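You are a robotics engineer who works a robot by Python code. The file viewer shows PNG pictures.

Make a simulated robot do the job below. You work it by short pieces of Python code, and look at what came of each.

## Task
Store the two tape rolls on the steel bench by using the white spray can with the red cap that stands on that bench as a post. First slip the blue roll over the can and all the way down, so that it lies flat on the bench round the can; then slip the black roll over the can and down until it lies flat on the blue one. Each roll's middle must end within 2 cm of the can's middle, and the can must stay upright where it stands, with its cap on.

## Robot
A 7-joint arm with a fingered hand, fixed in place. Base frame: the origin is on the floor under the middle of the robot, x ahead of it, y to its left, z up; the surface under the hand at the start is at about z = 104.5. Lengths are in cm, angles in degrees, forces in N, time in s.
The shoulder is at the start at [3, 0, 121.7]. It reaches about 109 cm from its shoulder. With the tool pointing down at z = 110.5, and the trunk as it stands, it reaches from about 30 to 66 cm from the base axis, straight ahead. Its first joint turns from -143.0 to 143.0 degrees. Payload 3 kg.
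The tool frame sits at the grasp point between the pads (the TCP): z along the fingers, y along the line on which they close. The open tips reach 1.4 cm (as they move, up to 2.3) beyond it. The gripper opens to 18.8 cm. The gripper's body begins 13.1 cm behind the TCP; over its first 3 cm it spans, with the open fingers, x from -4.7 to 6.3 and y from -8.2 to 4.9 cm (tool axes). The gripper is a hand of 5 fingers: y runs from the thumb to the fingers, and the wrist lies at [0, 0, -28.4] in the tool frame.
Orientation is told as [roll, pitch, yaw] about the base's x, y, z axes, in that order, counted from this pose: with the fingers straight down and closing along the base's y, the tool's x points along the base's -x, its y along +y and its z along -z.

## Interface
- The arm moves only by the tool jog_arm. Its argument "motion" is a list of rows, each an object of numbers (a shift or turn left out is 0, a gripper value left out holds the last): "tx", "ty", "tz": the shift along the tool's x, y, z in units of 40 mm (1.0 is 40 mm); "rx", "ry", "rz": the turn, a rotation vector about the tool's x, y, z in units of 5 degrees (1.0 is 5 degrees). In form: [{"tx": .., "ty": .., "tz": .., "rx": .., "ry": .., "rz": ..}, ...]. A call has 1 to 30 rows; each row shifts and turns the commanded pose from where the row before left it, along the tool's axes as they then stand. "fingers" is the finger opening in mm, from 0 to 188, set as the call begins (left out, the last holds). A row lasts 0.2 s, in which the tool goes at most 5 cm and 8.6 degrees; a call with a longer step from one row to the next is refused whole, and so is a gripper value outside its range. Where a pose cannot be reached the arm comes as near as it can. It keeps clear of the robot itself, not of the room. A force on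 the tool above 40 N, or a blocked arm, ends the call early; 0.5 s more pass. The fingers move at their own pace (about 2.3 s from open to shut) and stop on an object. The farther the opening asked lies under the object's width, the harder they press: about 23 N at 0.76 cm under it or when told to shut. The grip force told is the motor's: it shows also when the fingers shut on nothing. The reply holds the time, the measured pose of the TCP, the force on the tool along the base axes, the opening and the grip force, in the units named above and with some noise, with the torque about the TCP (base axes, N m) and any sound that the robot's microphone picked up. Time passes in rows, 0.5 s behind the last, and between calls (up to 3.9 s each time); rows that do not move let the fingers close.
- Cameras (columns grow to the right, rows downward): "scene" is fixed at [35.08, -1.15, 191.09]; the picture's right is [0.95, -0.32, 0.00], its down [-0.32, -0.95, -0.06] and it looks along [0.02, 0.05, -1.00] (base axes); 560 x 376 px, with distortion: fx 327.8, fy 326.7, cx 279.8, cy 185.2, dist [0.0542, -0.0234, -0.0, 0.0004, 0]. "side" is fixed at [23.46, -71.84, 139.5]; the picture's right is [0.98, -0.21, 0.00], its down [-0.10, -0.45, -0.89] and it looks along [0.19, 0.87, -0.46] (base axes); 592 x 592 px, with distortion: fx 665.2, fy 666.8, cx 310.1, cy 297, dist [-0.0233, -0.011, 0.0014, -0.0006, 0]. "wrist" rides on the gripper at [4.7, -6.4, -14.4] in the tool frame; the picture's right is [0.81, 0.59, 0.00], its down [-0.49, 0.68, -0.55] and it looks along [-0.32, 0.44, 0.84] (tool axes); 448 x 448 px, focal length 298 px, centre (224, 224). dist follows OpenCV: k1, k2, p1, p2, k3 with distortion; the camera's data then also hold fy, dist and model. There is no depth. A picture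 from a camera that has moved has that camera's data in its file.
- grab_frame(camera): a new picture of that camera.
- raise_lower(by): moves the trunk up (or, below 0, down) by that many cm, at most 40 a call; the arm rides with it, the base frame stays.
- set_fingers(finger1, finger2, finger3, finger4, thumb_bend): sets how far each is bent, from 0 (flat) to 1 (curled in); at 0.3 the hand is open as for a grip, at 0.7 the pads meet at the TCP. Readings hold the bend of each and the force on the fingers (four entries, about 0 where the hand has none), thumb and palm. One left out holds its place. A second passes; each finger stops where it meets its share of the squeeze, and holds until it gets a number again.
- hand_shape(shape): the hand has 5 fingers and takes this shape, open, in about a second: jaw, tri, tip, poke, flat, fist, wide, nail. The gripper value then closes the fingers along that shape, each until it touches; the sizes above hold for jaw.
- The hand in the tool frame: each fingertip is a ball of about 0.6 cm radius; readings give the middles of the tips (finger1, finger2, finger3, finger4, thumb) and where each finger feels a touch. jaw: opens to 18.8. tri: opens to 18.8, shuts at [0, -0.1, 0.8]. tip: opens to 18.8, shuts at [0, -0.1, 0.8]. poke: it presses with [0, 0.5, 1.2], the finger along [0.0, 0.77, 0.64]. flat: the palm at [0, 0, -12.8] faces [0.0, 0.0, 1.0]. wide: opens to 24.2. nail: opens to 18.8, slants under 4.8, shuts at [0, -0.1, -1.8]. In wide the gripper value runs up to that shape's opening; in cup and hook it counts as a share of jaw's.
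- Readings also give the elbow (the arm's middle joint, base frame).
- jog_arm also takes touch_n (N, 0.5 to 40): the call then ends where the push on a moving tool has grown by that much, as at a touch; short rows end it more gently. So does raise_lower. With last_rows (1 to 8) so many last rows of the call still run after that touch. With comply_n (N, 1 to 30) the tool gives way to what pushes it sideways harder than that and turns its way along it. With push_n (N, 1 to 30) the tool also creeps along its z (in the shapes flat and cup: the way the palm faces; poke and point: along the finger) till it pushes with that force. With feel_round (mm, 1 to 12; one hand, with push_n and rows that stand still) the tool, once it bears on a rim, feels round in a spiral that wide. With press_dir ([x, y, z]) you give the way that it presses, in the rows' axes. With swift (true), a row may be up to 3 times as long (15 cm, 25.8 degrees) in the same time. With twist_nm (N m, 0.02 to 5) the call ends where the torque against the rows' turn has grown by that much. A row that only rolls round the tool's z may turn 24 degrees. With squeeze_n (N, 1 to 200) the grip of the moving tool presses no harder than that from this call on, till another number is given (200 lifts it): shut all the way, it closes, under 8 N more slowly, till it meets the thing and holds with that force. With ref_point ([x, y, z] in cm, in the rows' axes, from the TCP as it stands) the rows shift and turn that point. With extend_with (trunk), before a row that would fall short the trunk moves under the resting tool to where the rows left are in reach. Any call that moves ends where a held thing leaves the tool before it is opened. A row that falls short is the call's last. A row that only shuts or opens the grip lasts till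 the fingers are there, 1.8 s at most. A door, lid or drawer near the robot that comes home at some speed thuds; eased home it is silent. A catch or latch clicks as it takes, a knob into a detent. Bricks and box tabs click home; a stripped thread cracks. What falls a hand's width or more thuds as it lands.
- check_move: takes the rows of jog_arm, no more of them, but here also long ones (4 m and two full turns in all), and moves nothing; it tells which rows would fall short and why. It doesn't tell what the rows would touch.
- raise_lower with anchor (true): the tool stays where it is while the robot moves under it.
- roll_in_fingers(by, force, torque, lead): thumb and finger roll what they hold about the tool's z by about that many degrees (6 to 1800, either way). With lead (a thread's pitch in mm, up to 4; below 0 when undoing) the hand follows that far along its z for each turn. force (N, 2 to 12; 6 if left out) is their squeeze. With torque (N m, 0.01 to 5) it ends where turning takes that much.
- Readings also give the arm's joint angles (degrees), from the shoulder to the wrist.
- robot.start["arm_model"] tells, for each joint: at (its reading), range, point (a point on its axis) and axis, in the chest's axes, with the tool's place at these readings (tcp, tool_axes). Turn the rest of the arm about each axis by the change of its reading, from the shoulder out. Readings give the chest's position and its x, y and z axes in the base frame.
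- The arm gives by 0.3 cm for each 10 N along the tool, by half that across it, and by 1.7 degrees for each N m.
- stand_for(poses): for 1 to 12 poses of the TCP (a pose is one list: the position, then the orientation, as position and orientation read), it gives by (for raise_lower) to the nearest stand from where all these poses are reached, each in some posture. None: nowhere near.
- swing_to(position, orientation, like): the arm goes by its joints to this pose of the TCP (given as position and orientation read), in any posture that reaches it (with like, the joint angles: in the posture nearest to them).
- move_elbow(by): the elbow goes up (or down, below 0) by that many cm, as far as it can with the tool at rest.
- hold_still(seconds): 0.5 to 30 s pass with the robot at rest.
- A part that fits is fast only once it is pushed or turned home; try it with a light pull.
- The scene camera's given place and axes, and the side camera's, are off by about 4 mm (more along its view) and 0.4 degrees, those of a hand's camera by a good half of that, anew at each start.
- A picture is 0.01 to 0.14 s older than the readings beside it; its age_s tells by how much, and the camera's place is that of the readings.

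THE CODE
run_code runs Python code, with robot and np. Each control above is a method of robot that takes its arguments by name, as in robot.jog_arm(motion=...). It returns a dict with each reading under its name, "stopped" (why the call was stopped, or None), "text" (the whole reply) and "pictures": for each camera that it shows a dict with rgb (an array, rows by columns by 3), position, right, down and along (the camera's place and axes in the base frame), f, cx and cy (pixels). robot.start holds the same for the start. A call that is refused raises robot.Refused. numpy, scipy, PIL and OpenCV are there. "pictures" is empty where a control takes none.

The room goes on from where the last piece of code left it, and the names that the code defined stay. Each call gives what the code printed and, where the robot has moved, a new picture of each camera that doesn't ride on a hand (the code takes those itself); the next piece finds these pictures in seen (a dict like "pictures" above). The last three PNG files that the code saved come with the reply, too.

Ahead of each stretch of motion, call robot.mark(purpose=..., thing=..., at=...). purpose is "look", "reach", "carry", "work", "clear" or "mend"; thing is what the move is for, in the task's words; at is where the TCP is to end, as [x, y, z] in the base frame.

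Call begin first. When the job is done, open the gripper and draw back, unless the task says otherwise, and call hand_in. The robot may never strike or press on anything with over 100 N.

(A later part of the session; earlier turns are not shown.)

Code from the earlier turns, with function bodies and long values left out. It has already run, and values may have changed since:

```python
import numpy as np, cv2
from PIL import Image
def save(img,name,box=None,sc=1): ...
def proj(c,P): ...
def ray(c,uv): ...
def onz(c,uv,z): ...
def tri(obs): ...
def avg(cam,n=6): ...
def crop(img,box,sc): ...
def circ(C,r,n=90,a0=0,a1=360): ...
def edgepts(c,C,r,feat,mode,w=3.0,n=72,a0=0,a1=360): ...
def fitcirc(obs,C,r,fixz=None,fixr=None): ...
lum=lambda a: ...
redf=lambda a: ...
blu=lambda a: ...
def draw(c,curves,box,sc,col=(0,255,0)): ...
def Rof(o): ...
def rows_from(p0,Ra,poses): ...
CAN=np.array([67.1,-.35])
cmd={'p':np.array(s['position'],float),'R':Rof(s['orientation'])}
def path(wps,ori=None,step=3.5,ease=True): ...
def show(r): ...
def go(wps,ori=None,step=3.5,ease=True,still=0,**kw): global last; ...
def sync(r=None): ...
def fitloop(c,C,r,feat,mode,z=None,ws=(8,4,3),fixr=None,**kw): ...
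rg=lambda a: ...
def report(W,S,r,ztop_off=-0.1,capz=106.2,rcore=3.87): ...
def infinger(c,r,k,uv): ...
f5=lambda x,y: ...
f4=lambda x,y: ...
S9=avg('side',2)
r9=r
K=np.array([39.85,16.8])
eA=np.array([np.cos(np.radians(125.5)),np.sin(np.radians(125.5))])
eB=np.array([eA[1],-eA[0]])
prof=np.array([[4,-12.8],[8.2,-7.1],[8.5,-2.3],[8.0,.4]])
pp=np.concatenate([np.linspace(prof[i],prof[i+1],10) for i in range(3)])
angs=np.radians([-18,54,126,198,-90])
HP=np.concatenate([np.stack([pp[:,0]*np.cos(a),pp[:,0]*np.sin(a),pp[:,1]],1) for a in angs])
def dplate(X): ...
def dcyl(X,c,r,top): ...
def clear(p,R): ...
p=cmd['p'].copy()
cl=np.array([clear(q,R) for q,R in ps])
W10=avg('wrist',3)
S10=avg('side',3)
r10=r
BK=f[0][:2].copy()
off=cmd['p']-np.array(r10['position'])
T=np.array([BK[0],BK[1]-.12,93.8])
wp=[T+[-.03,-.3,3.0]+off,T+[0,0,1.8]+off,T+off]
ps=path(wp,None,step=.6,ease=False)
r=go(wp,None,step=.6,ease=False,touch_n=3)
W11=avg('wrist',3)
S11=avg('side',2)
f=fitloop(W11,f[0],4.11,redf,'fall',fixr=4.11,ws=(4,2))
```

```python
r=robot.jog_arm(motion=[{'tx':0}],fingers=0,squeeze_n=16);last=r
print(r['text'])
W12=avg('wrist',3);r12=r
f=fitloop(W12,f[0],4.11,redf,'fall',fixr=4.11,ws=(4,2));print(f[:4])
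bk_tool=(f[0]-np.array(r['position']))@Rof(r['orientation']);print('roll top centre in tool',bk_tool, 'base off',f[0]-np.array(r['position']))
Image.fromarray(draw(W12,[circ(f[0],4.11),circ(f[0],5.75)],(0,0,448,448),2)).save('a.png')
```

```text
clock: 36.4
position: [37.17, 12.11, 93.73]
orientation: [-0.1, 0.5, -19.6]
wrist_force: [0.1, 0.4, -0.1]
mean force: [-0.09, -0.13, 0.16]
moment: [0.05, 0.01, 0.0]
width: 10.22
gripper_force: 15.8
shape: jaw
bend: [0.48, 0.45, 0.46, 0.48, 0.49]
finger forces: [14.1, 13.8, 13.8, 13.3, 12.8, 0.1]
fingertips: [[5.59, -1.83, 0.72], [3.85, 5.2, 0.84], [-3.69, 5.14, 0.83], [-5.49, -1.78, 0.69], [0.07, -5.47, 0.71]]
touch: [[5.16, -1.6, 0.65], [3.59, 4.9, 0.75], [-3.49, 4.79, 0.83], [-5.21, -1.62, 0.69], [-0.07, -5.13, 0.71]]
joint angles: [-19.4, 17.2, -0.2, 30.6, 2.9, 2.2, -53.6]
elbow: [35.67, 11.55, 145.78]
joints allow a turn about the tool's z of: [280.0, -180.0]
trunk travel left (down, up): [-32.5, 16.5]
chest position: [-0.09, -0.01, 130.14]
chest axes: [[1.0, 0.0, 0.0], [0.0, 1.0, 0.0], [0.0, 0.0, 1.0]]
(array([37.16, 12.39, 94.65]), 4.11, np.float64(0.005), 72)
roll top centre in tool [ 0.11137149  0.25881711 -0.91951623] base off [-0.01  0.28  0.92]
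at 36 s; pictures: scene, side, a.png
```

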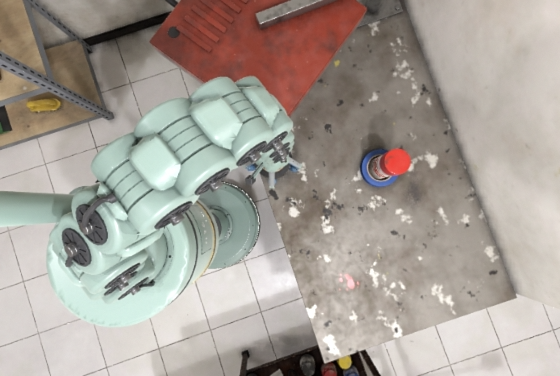

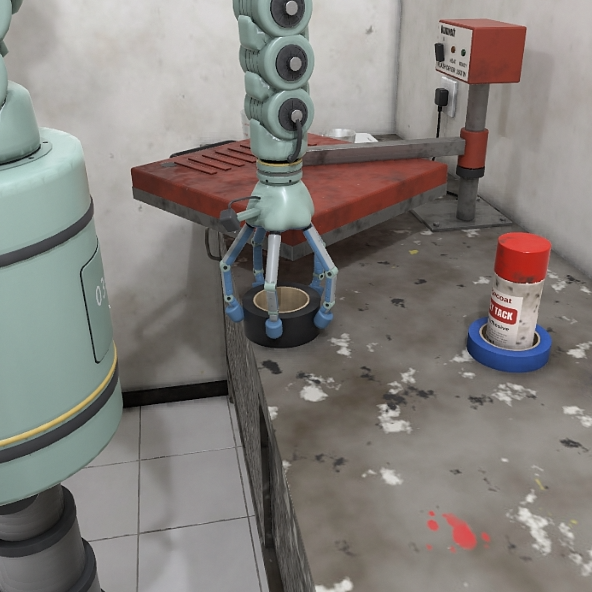

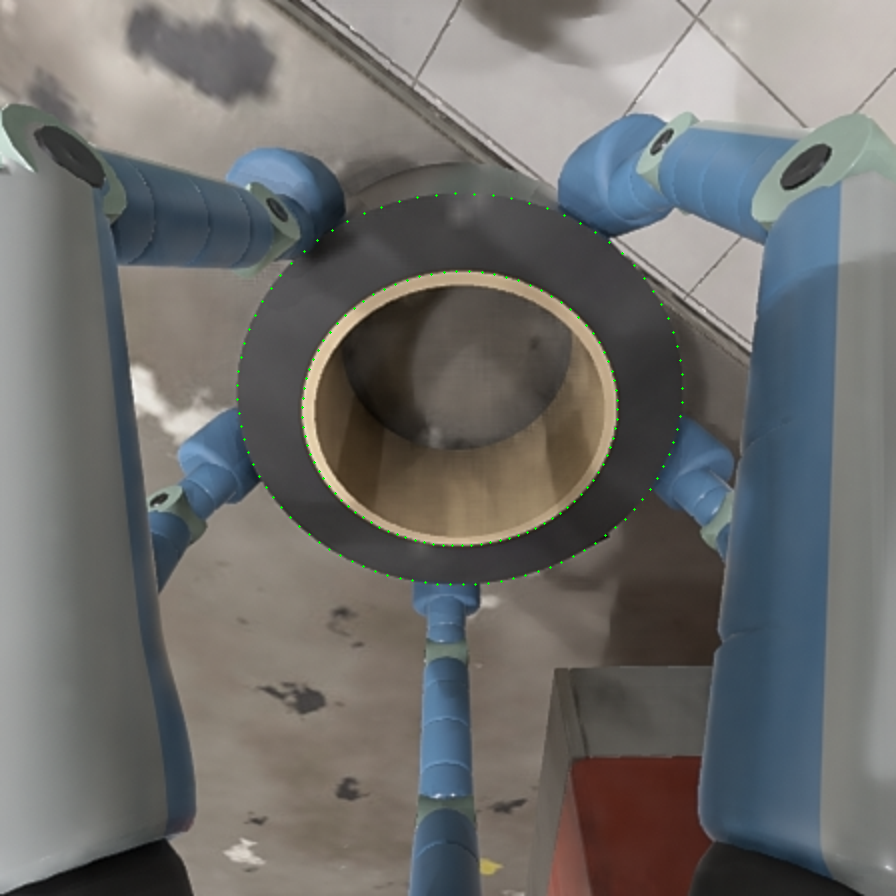

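```python
robot.mark(purpose='carry',thing='black tape roll',at=[67.05,-0.7,96.1])
p=cmd['p'].copy()
wp=[p+[0,-.5,1.4],p+[-.1,-3.2,2.8],(38.5,4.5,100.5),(45,1.8,108),(54,.3,112.7),(62.5,-.6,112.9),(67.0,-.79,112.0)]
ps=path(wp,None,step=3.0)
def clear2(q,R):
    X=HP@R.T+q
    Rl=np.concatenate([circ((q[0],q[1]+.28,q[2]+dz),5.75,36) for dz in (-3.8,-1.5,.95)])
    return (dplate(X).min()-1).round(1),dplate(Rl).min().round(1),(dcyl(X,CAN,3.3,106.2).min()-1).round(1),dcyl(Rl,CAN,3.3,106.2).min().round(1)
for q,R in ps: print(q.round(1),[float(v) for v in clear2(q,R)])
t=robot.check_move(motion=rows_from(cmd['p'],cmd['R'],ps))['text'];print(t)
assert 'every row is in reach' in t and min(min(clear2(q,R)) for q,R in ps)>1.0
r=go(wp,None,step=3.0,still=2)
W13=avg('wrist',3);S13=avg('side',3);r13=r
Image.fromarray(draw(W13,[circ((67.08,-.4,106.17),3.3)],(0,0,448,448),2)).save('a.png')
Image.fromarray(crop(S13['rgb'],(440,100,592,380),4)).save('b.png')
```

```text
[37.2 11.8 94.8] [1.4, 2.5, 19.9, 23.4]
[37.1 10.4 96. ] [2.3, 1.7, 19.5, 22.9]
[37.2  7.8 97.4] [3.7, 3.4, 19.0, 22.0]
[37.9  5.5 99.2] [4.4, 5.4, 18.1, 20.8]
[ 39.    4.  101.5] [4.7, 6.8, 17.0, 19.4]
[ 40.7   3.1 103.8] [5.0, 7.7, 15.4, 17.6]
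[ 42.7   2.4 105.9] [5.8, 8.6, 13.7, 15.6]
[ 44.8   1.8 107.9] [7.3, 9.8, 11.9, 13.4]
[ 47.2   1.3 109.6] [9.4, 11.2, 10.0, 11.0]
[ 49.6   0.9 111.2] [11.7, 13.0, 8.5, 8.6]
[ 52.3   0.5 112.4] [13.9, 15.1, 7.3, 6.3]
[5.530e+01 1.000e-01 1.128e+02] [15.8, 17.1, 6.2, 4.0]
[ 58.2  -0.2 112.8] [17.7, 19.1, 5.5, 2.8]
[ 61.2  -0.5 112.9] [19.5, 21.0, 5.4, 2.9]
[ 64.1  -0.7 112.7] [21.1, 22.8, 5.5, 2.7]
[ 66.   -0.8 112.3] [22.1, 23.9, 5.7, 2.7]
[ 67.   -0.8 112. ] [22.6, 24.4, 5.9, 3.0]
every row is in reach
fingertips at the last pose, as now bent (base frame): [[61.4, -0.7, 111.1], [65.3, 5.3, 110.9], [72.4, 2.8, 110.9], [71.8, -4.4, 111.0], [65.4, -5.9, 111.1]]
clock: 40.7
position: [67.11, -0.87, 111.68]
orientation: [-0.2, 0.5, -19.6]
wrist_force: [-0.4, 0.5, -2.4]
mean force: [-0.01, 0.09, -1.82]
moment: [-0.04, 0.01, 0.02]
width: 10.14
gripper_force: 16.4
shape: jaw
bend: [0.48, 0.45, 0.46, 0.48, 0.5]
finger forces: [13.8, 14.2, 14.5, 13.4, 12.6, 0.0]
fingertips: [[5.59, -1.83, 0.72], [3.85, 5.2, 0.84], [-3.69, 5.14, 0.83], [-5.49, -1.78, 0.69], [0.07, -5.47, 0.71]]
touch: [[5.23, -1.66, 0.75], [3.57, 4.88, 0.81], [-3.52, 4.82, 0.85], [-5.23, -1.67, 0.69], [0.07, -5.0, 0.63]]
joint angles: [-1.6, 28.8, 1.6, -3.5, -0.3, 36.1, -72.0]
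elbow: [46.91, -0.19, 143.05]
joints allow a turn about the tool's z of: [240.0, -100.0]
trunk travel left (down, up): [-32.5, 16.5]
chest position: [-0.09, 0.0, 130.18]
chest axes: [[1.0, 0.0, 0.0], [0.0, 1.0, -0.0001], [0.0, 0.0001, 1.0]]
at 41 s; pictures: scene, side, a.png, b.png
```

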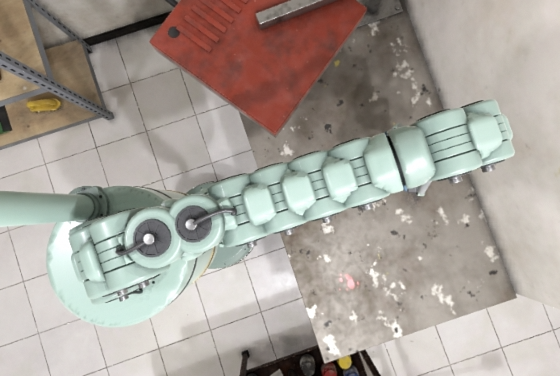

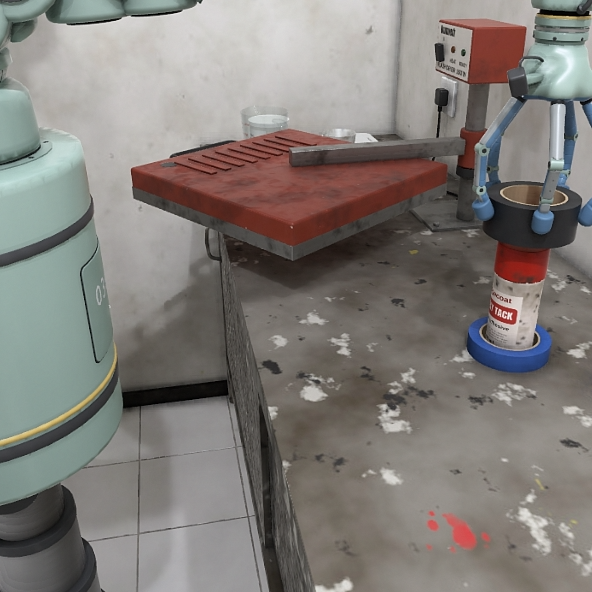

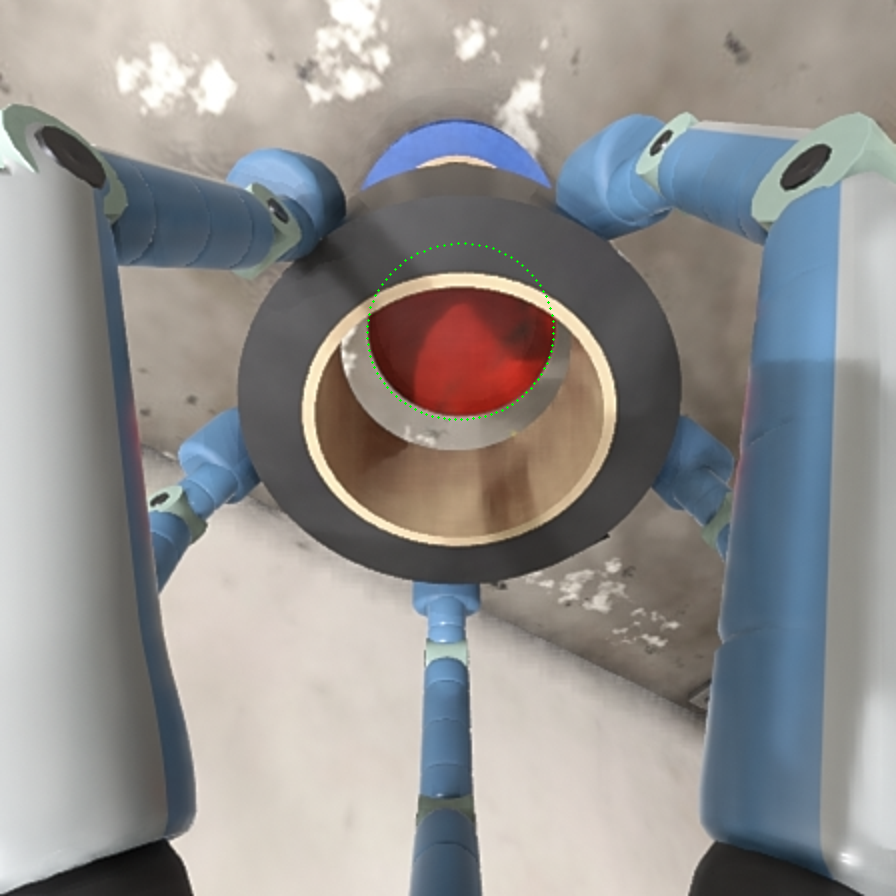

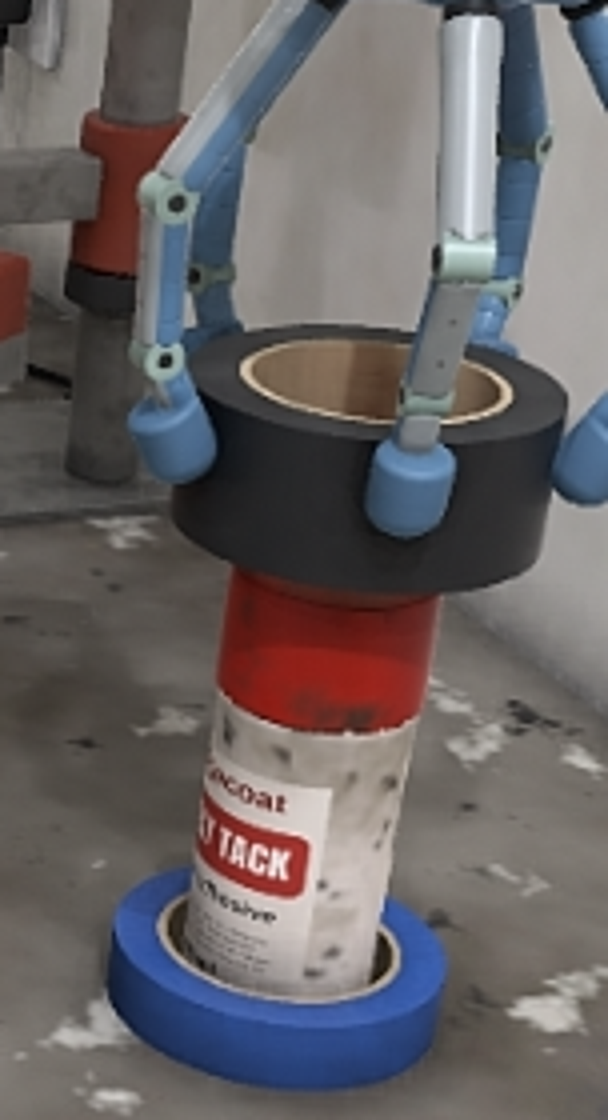

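```python
ft=fitloop(W13,(67.12,-.6,112.6),4.11,redf,'fall',fixr=4.11,ws=(3,2));print('roll top',ft[:4])
fc=fitloop(W13,(67.08,-.4,106.17),3.3,rg,'fall',z=106.17,ws=(4,3),a0=-60,a1=130);print('cap',fc[:4])
print('cap r',fitloop(W13,(67.08,-.4,106.17),3.3,rg,'fall',fixr=3.3,ws=(4,3),a0=-60,a1=130)[:4])
zb_=ft[0][2]-4.7
fb=fitloop(W13,(ft[0][0],ft[0][1],zb_),3.8,lambda a:a[...,2]-a[...,0],'fall',z=zb_,ws=(4,2),a0=-60,a1=130);print('bore bottom',fb[:4])
print('side',fitloop(S13,(67.0,-.5,112.85),3.93,lum,'ridge',z=112.85,ws=(3,2))[:4])
Image.fromarray(draw(W13,[circ(fc[0],fc[1]),circ(ft[0],4.11),circ(fb[0],fb[1])],(130,100,330,300),5)).save('a.png')
```

```text
roll top (array([ 67.09,  -0.56, 112.56]), 4.11, np.float64(0.005), 72)
cap (array([ 66.91,  -0.42, 106.17]), np.float64(3.27), np.float64(0.008), 72)
cap r (array([ 66.97,  -0.38, 105.99]), 3.3, np.float64(0.007), 72)
bore bottom (array([ 67.05,  -0.64, 107.86]), np.float64(3.8), np.float64(0.013), 71)
side (array([ 67.09,  -0.45, 112.85]), np.float64(3.89), np.float64(0.038), 72)
at 41 s; pictures: a.png
```

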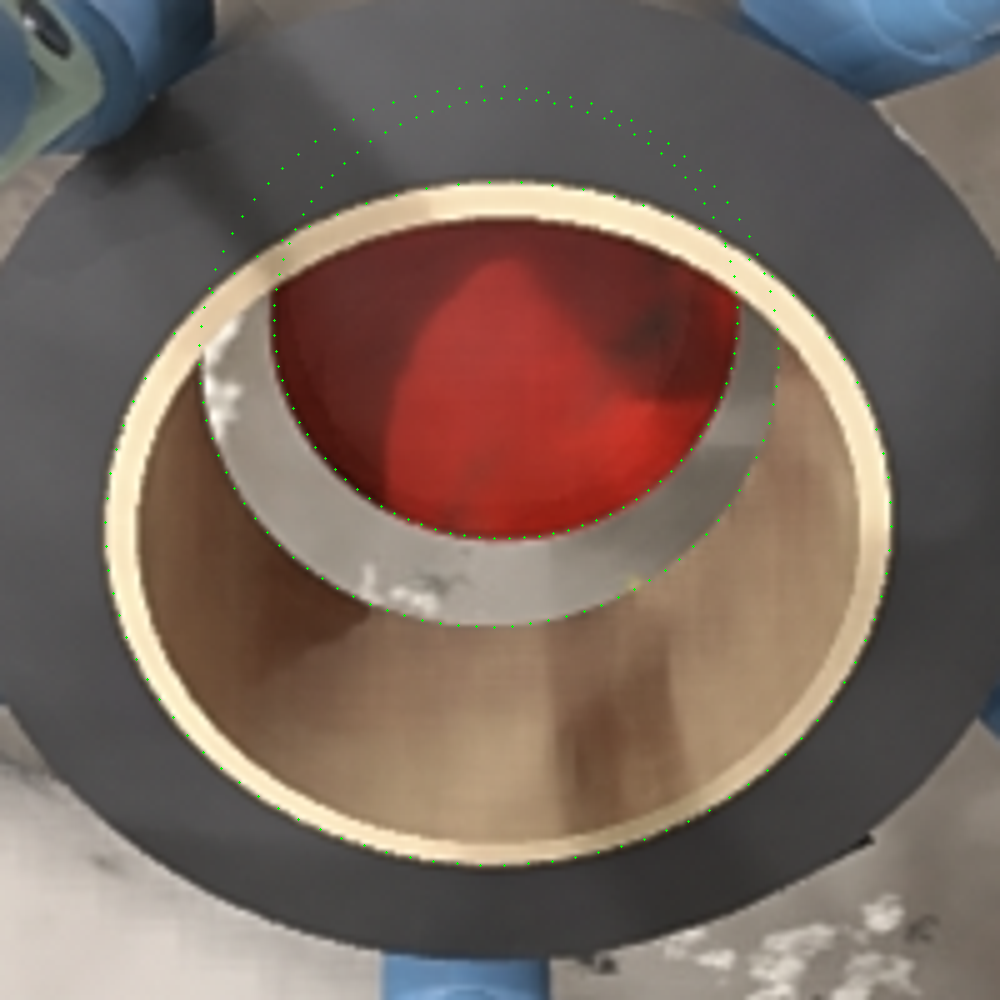

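```python
p=cmd['p'].copy()
zs=list(np.arange(.65,14.4,.65))+[14.75,15.1,15.35,15.55,15.75,15.95,16.1]
ps=[(p+np.array([-.06,.2,0])*min(1,z/1.2)+[0,0,-z],cmd['R']) for z in zs];print(len(ps))
r=robot.jog_arm(motion=rows_from(cmd['p'],cmd['R'],ps),touch_n=3);last=r;print(r['text'])
if r['stopped'] is None: cmd['p']=ps[-1][0]
else: cmd['p']=np.array(r['position'])
W14=avg('wrist',2);S14=avg('side',3);r14=r
Image.fromarray(draw(W14,[],(0,0,448,448),2)).save('a.png')
Image.fromarray(draw(S14,[circ((67.0,-.2,106.45),3.37,40)],(440,170,592,400),5)).save('b.png')
```

```text
29
clock: 48.0
position: [67.1, -0.76, 96.3]
orientation: [-0.2, 0.3, -19.7]
wrist_force: [0.1, 0.4, -3.0]
moment: [-0.02, -0.01, -0.01]
width: 10.15
gripper_force: 15.5
shape: jaw
bend: [0.48, 0.45, 0.46, 0.48, 0.5]
finger forces: [13.9, 14.9, 14.8, 13.9, 13.1, 0.1]
fingertips: [[5.59, -1.83, 0.72], [3.7, 5.26, 0.69], [-3.69, 5.14, 0.83], [-5.39, -1.77, 0.9], [0.07, -5.47, 0.71]]
touch: [[5.14, -1.64, 0.78], [3.64, 4.93, 0.69], [-3.56, 4.8, 0.83], [-5.14, -1.55, 0.83], [0.09, -4.99, 0.72]]
joint angles: [-1.3, 31.7, 1.2, 0.3, 0.1, 28.1, -71.6]
elbow: [47.9, -0.3, 134.64]
joints allow a turn about the tool's z of: [240.0, -100.0]
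trunk travel left (down, up): [-32.5, 16.5]
chest position: [-0.07, -0.01, 130.18]
chest axes: [[1.0, 0.0, -0.0001], [0.0, 1.0, 0.0], [0.0001, 0.0, 1.0]]
stopped in row 27: the force on the tool changed by as much as was asked; the commanded pose now lies on the row's line, as far along as the tool got
at 48 s; pictures: scene, side, a.png, b.png
```

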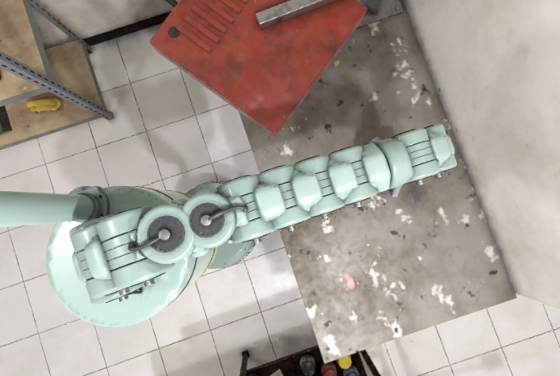

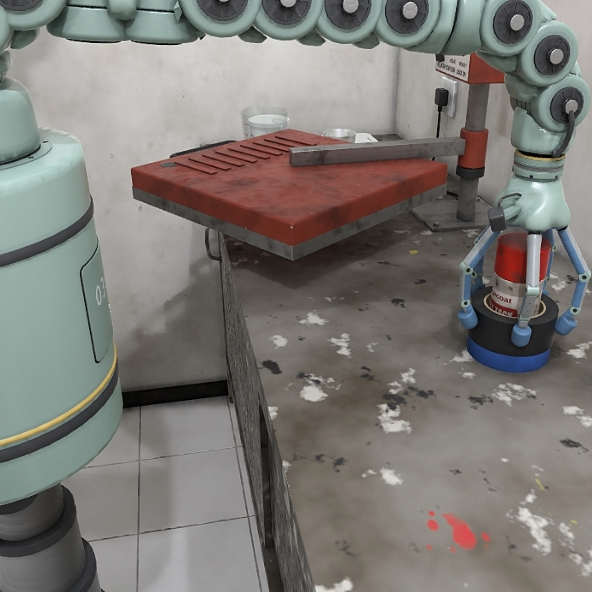

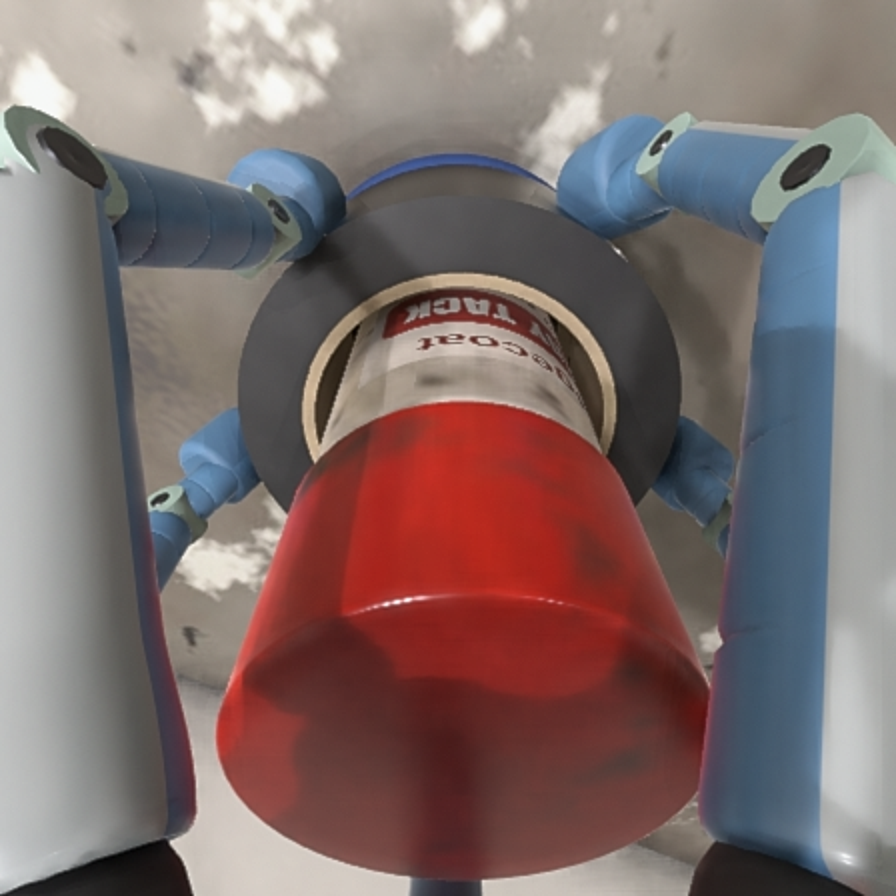

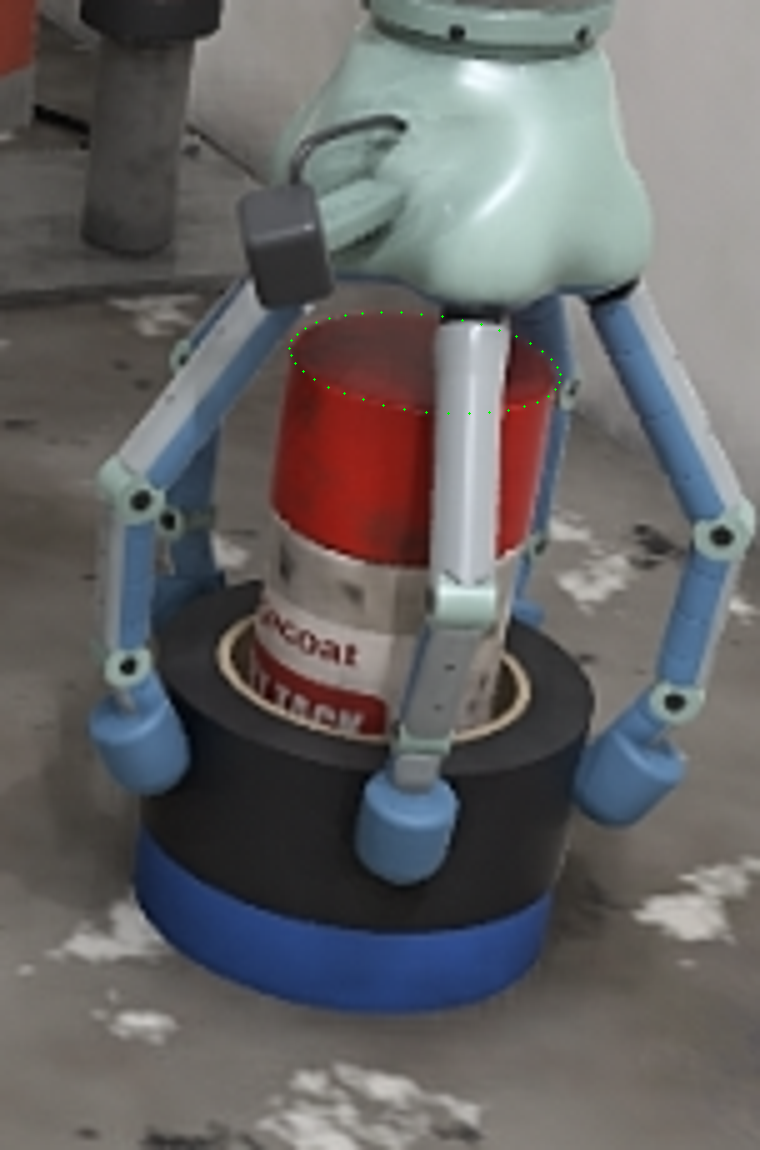

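```python
robot.mark(purpose='clear',thing='black tape roll',at=[57,-6,116])
r=robot.jog_arm(motion=[{'tx':0}],fingers=150);last=r;print(r['width'],r['finger forces'],r['stopped'])
p=cmd['p'].copy()
r=go([p+[0,0,6],p+[-.2,0,12],(63.5,-2.5,114),(57,-6,116)],None,step=3.5,fingers=188)
W15=avg('wrist',3);S15=avg('side',4);SC15=avg('scene',3)
print('cap side',fitloop(S15,(67.0,-.2,106.45),3.37,redf,'fall',z=106.45,ws=(3,2))[:4])
print('black core side',fitloop(S15,(67.0,-.3,97.35),3.93,lum,'ridge',z=97.35,ws=(3,2),a0=150,a1=330)[:4])
print('blue bottom side',fitloop(S15,(67.0,-.3,90.35),5.6,blu,'fall',z=90.35,ws=(3,2),a0=170,a1=310)[:4])
Image.fromarray(draw(W15,[],(0,0,448,448),2)).save('a.png')
Image.fromarray(draw(S15,[circ((67.0,-.2,106.45),3.37,30),circ((67.0,-.2,97.35),5.7,40),circ((67.0,-.2,90.35),5.6,40)],(440,200,592,400),5)).save('b.png')
```

```text
15.17 [0.0, 0.0, 0.0, 0.0, 0.0, 0.0] None
clock: 52.1
position: [57.1, -5.81, 116.01]
orientation: [-0.1, 0.2, -19.7]
wrist_force: [-0.3, -0.3, 0.1]
moment: [0.01, 0.02, -0.03]
width: 18.75
gripper_force: 0.0
shape: jaw
bend: [0.3, 0.3, 0.3, 0.3, 0.3]
finger forces: [0.1, 0.0, 0.0, 0.0, 0.1, 0.0]
fingertips: [[9.64, -3.11, 0.85], [5.91, 8.12, 0.81], [-5.88, 8.09, 0.78], [-9.61, -3.07, 0.87], [0.04, -9.96, 0.8]]
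joint angles: [3.2, 16.3, 2.2, 14.2, -3.1, 24.8, -76.1]
elbow: [38.35, -4.12, 156.92]
joints allow a turn about the tool's z of: [250.0, -90.0]
trunk travel left (down, up): [-32.5, 16.5]
chest position: [-0.1, -0.01, 130.18]
chest axes: [[1.0, 0.0, 0.0001], [0.0, 1.0, 0.0], [-0.0001, 0.0, 1.0]]
cap side (array([ 67.01,  -0.2 , 106.45]), np.float64(3.37), np.float64(0.037), 72)
black core side (array([ 6.697e+01, -1.000e-02,  9.735e+01]), np.float64(3.93), np.float64(0.012), 72)
blue bottom side (array([66.72, -0.6 , 90.35]), np.float64(5.5), np.float64(0.016), 72)
at 52 s; pictures: scene, side, a.png, b.png
```

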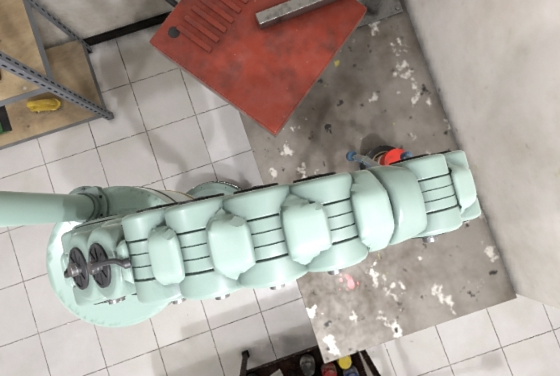

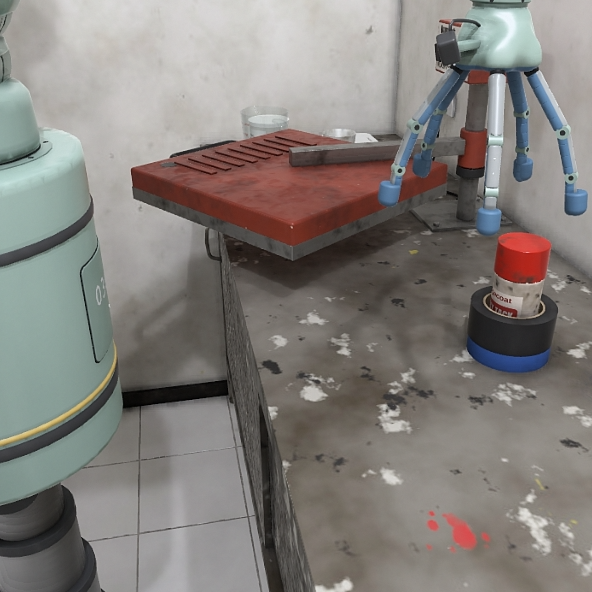

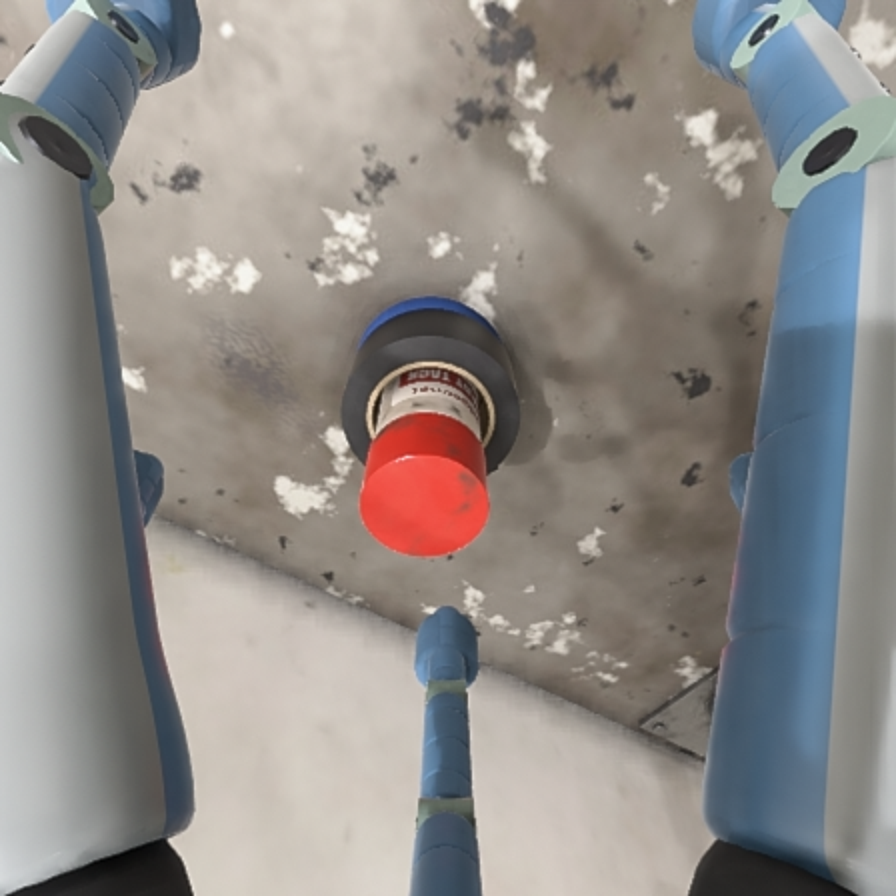

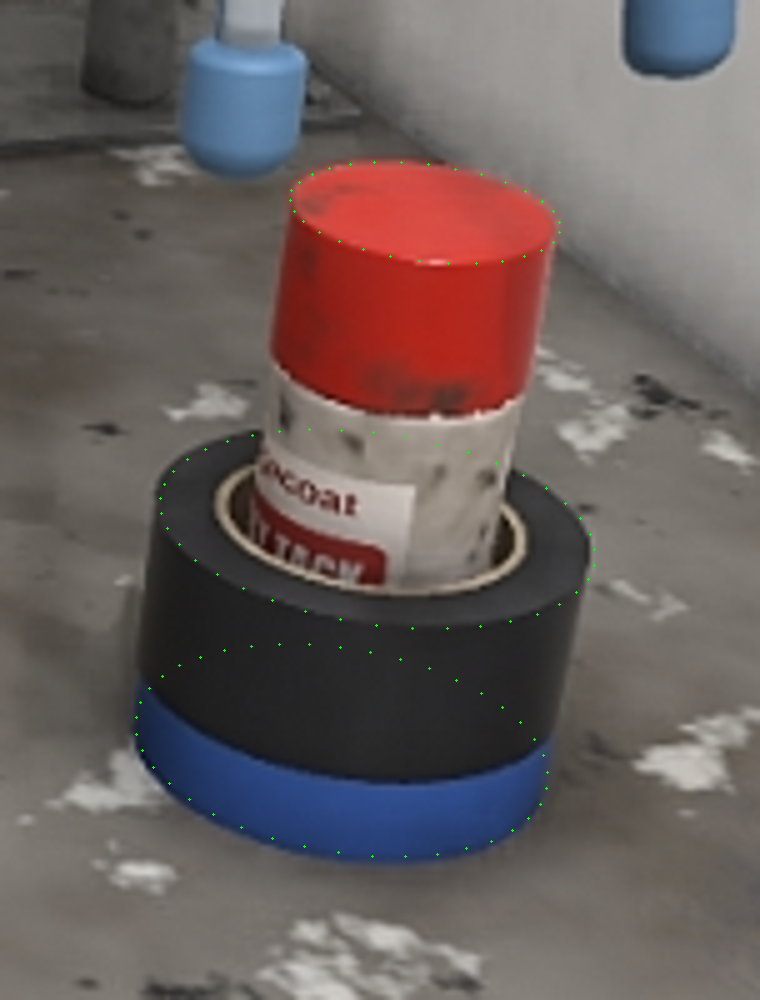

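Request:
hand_in()

```text
Handed in.
```

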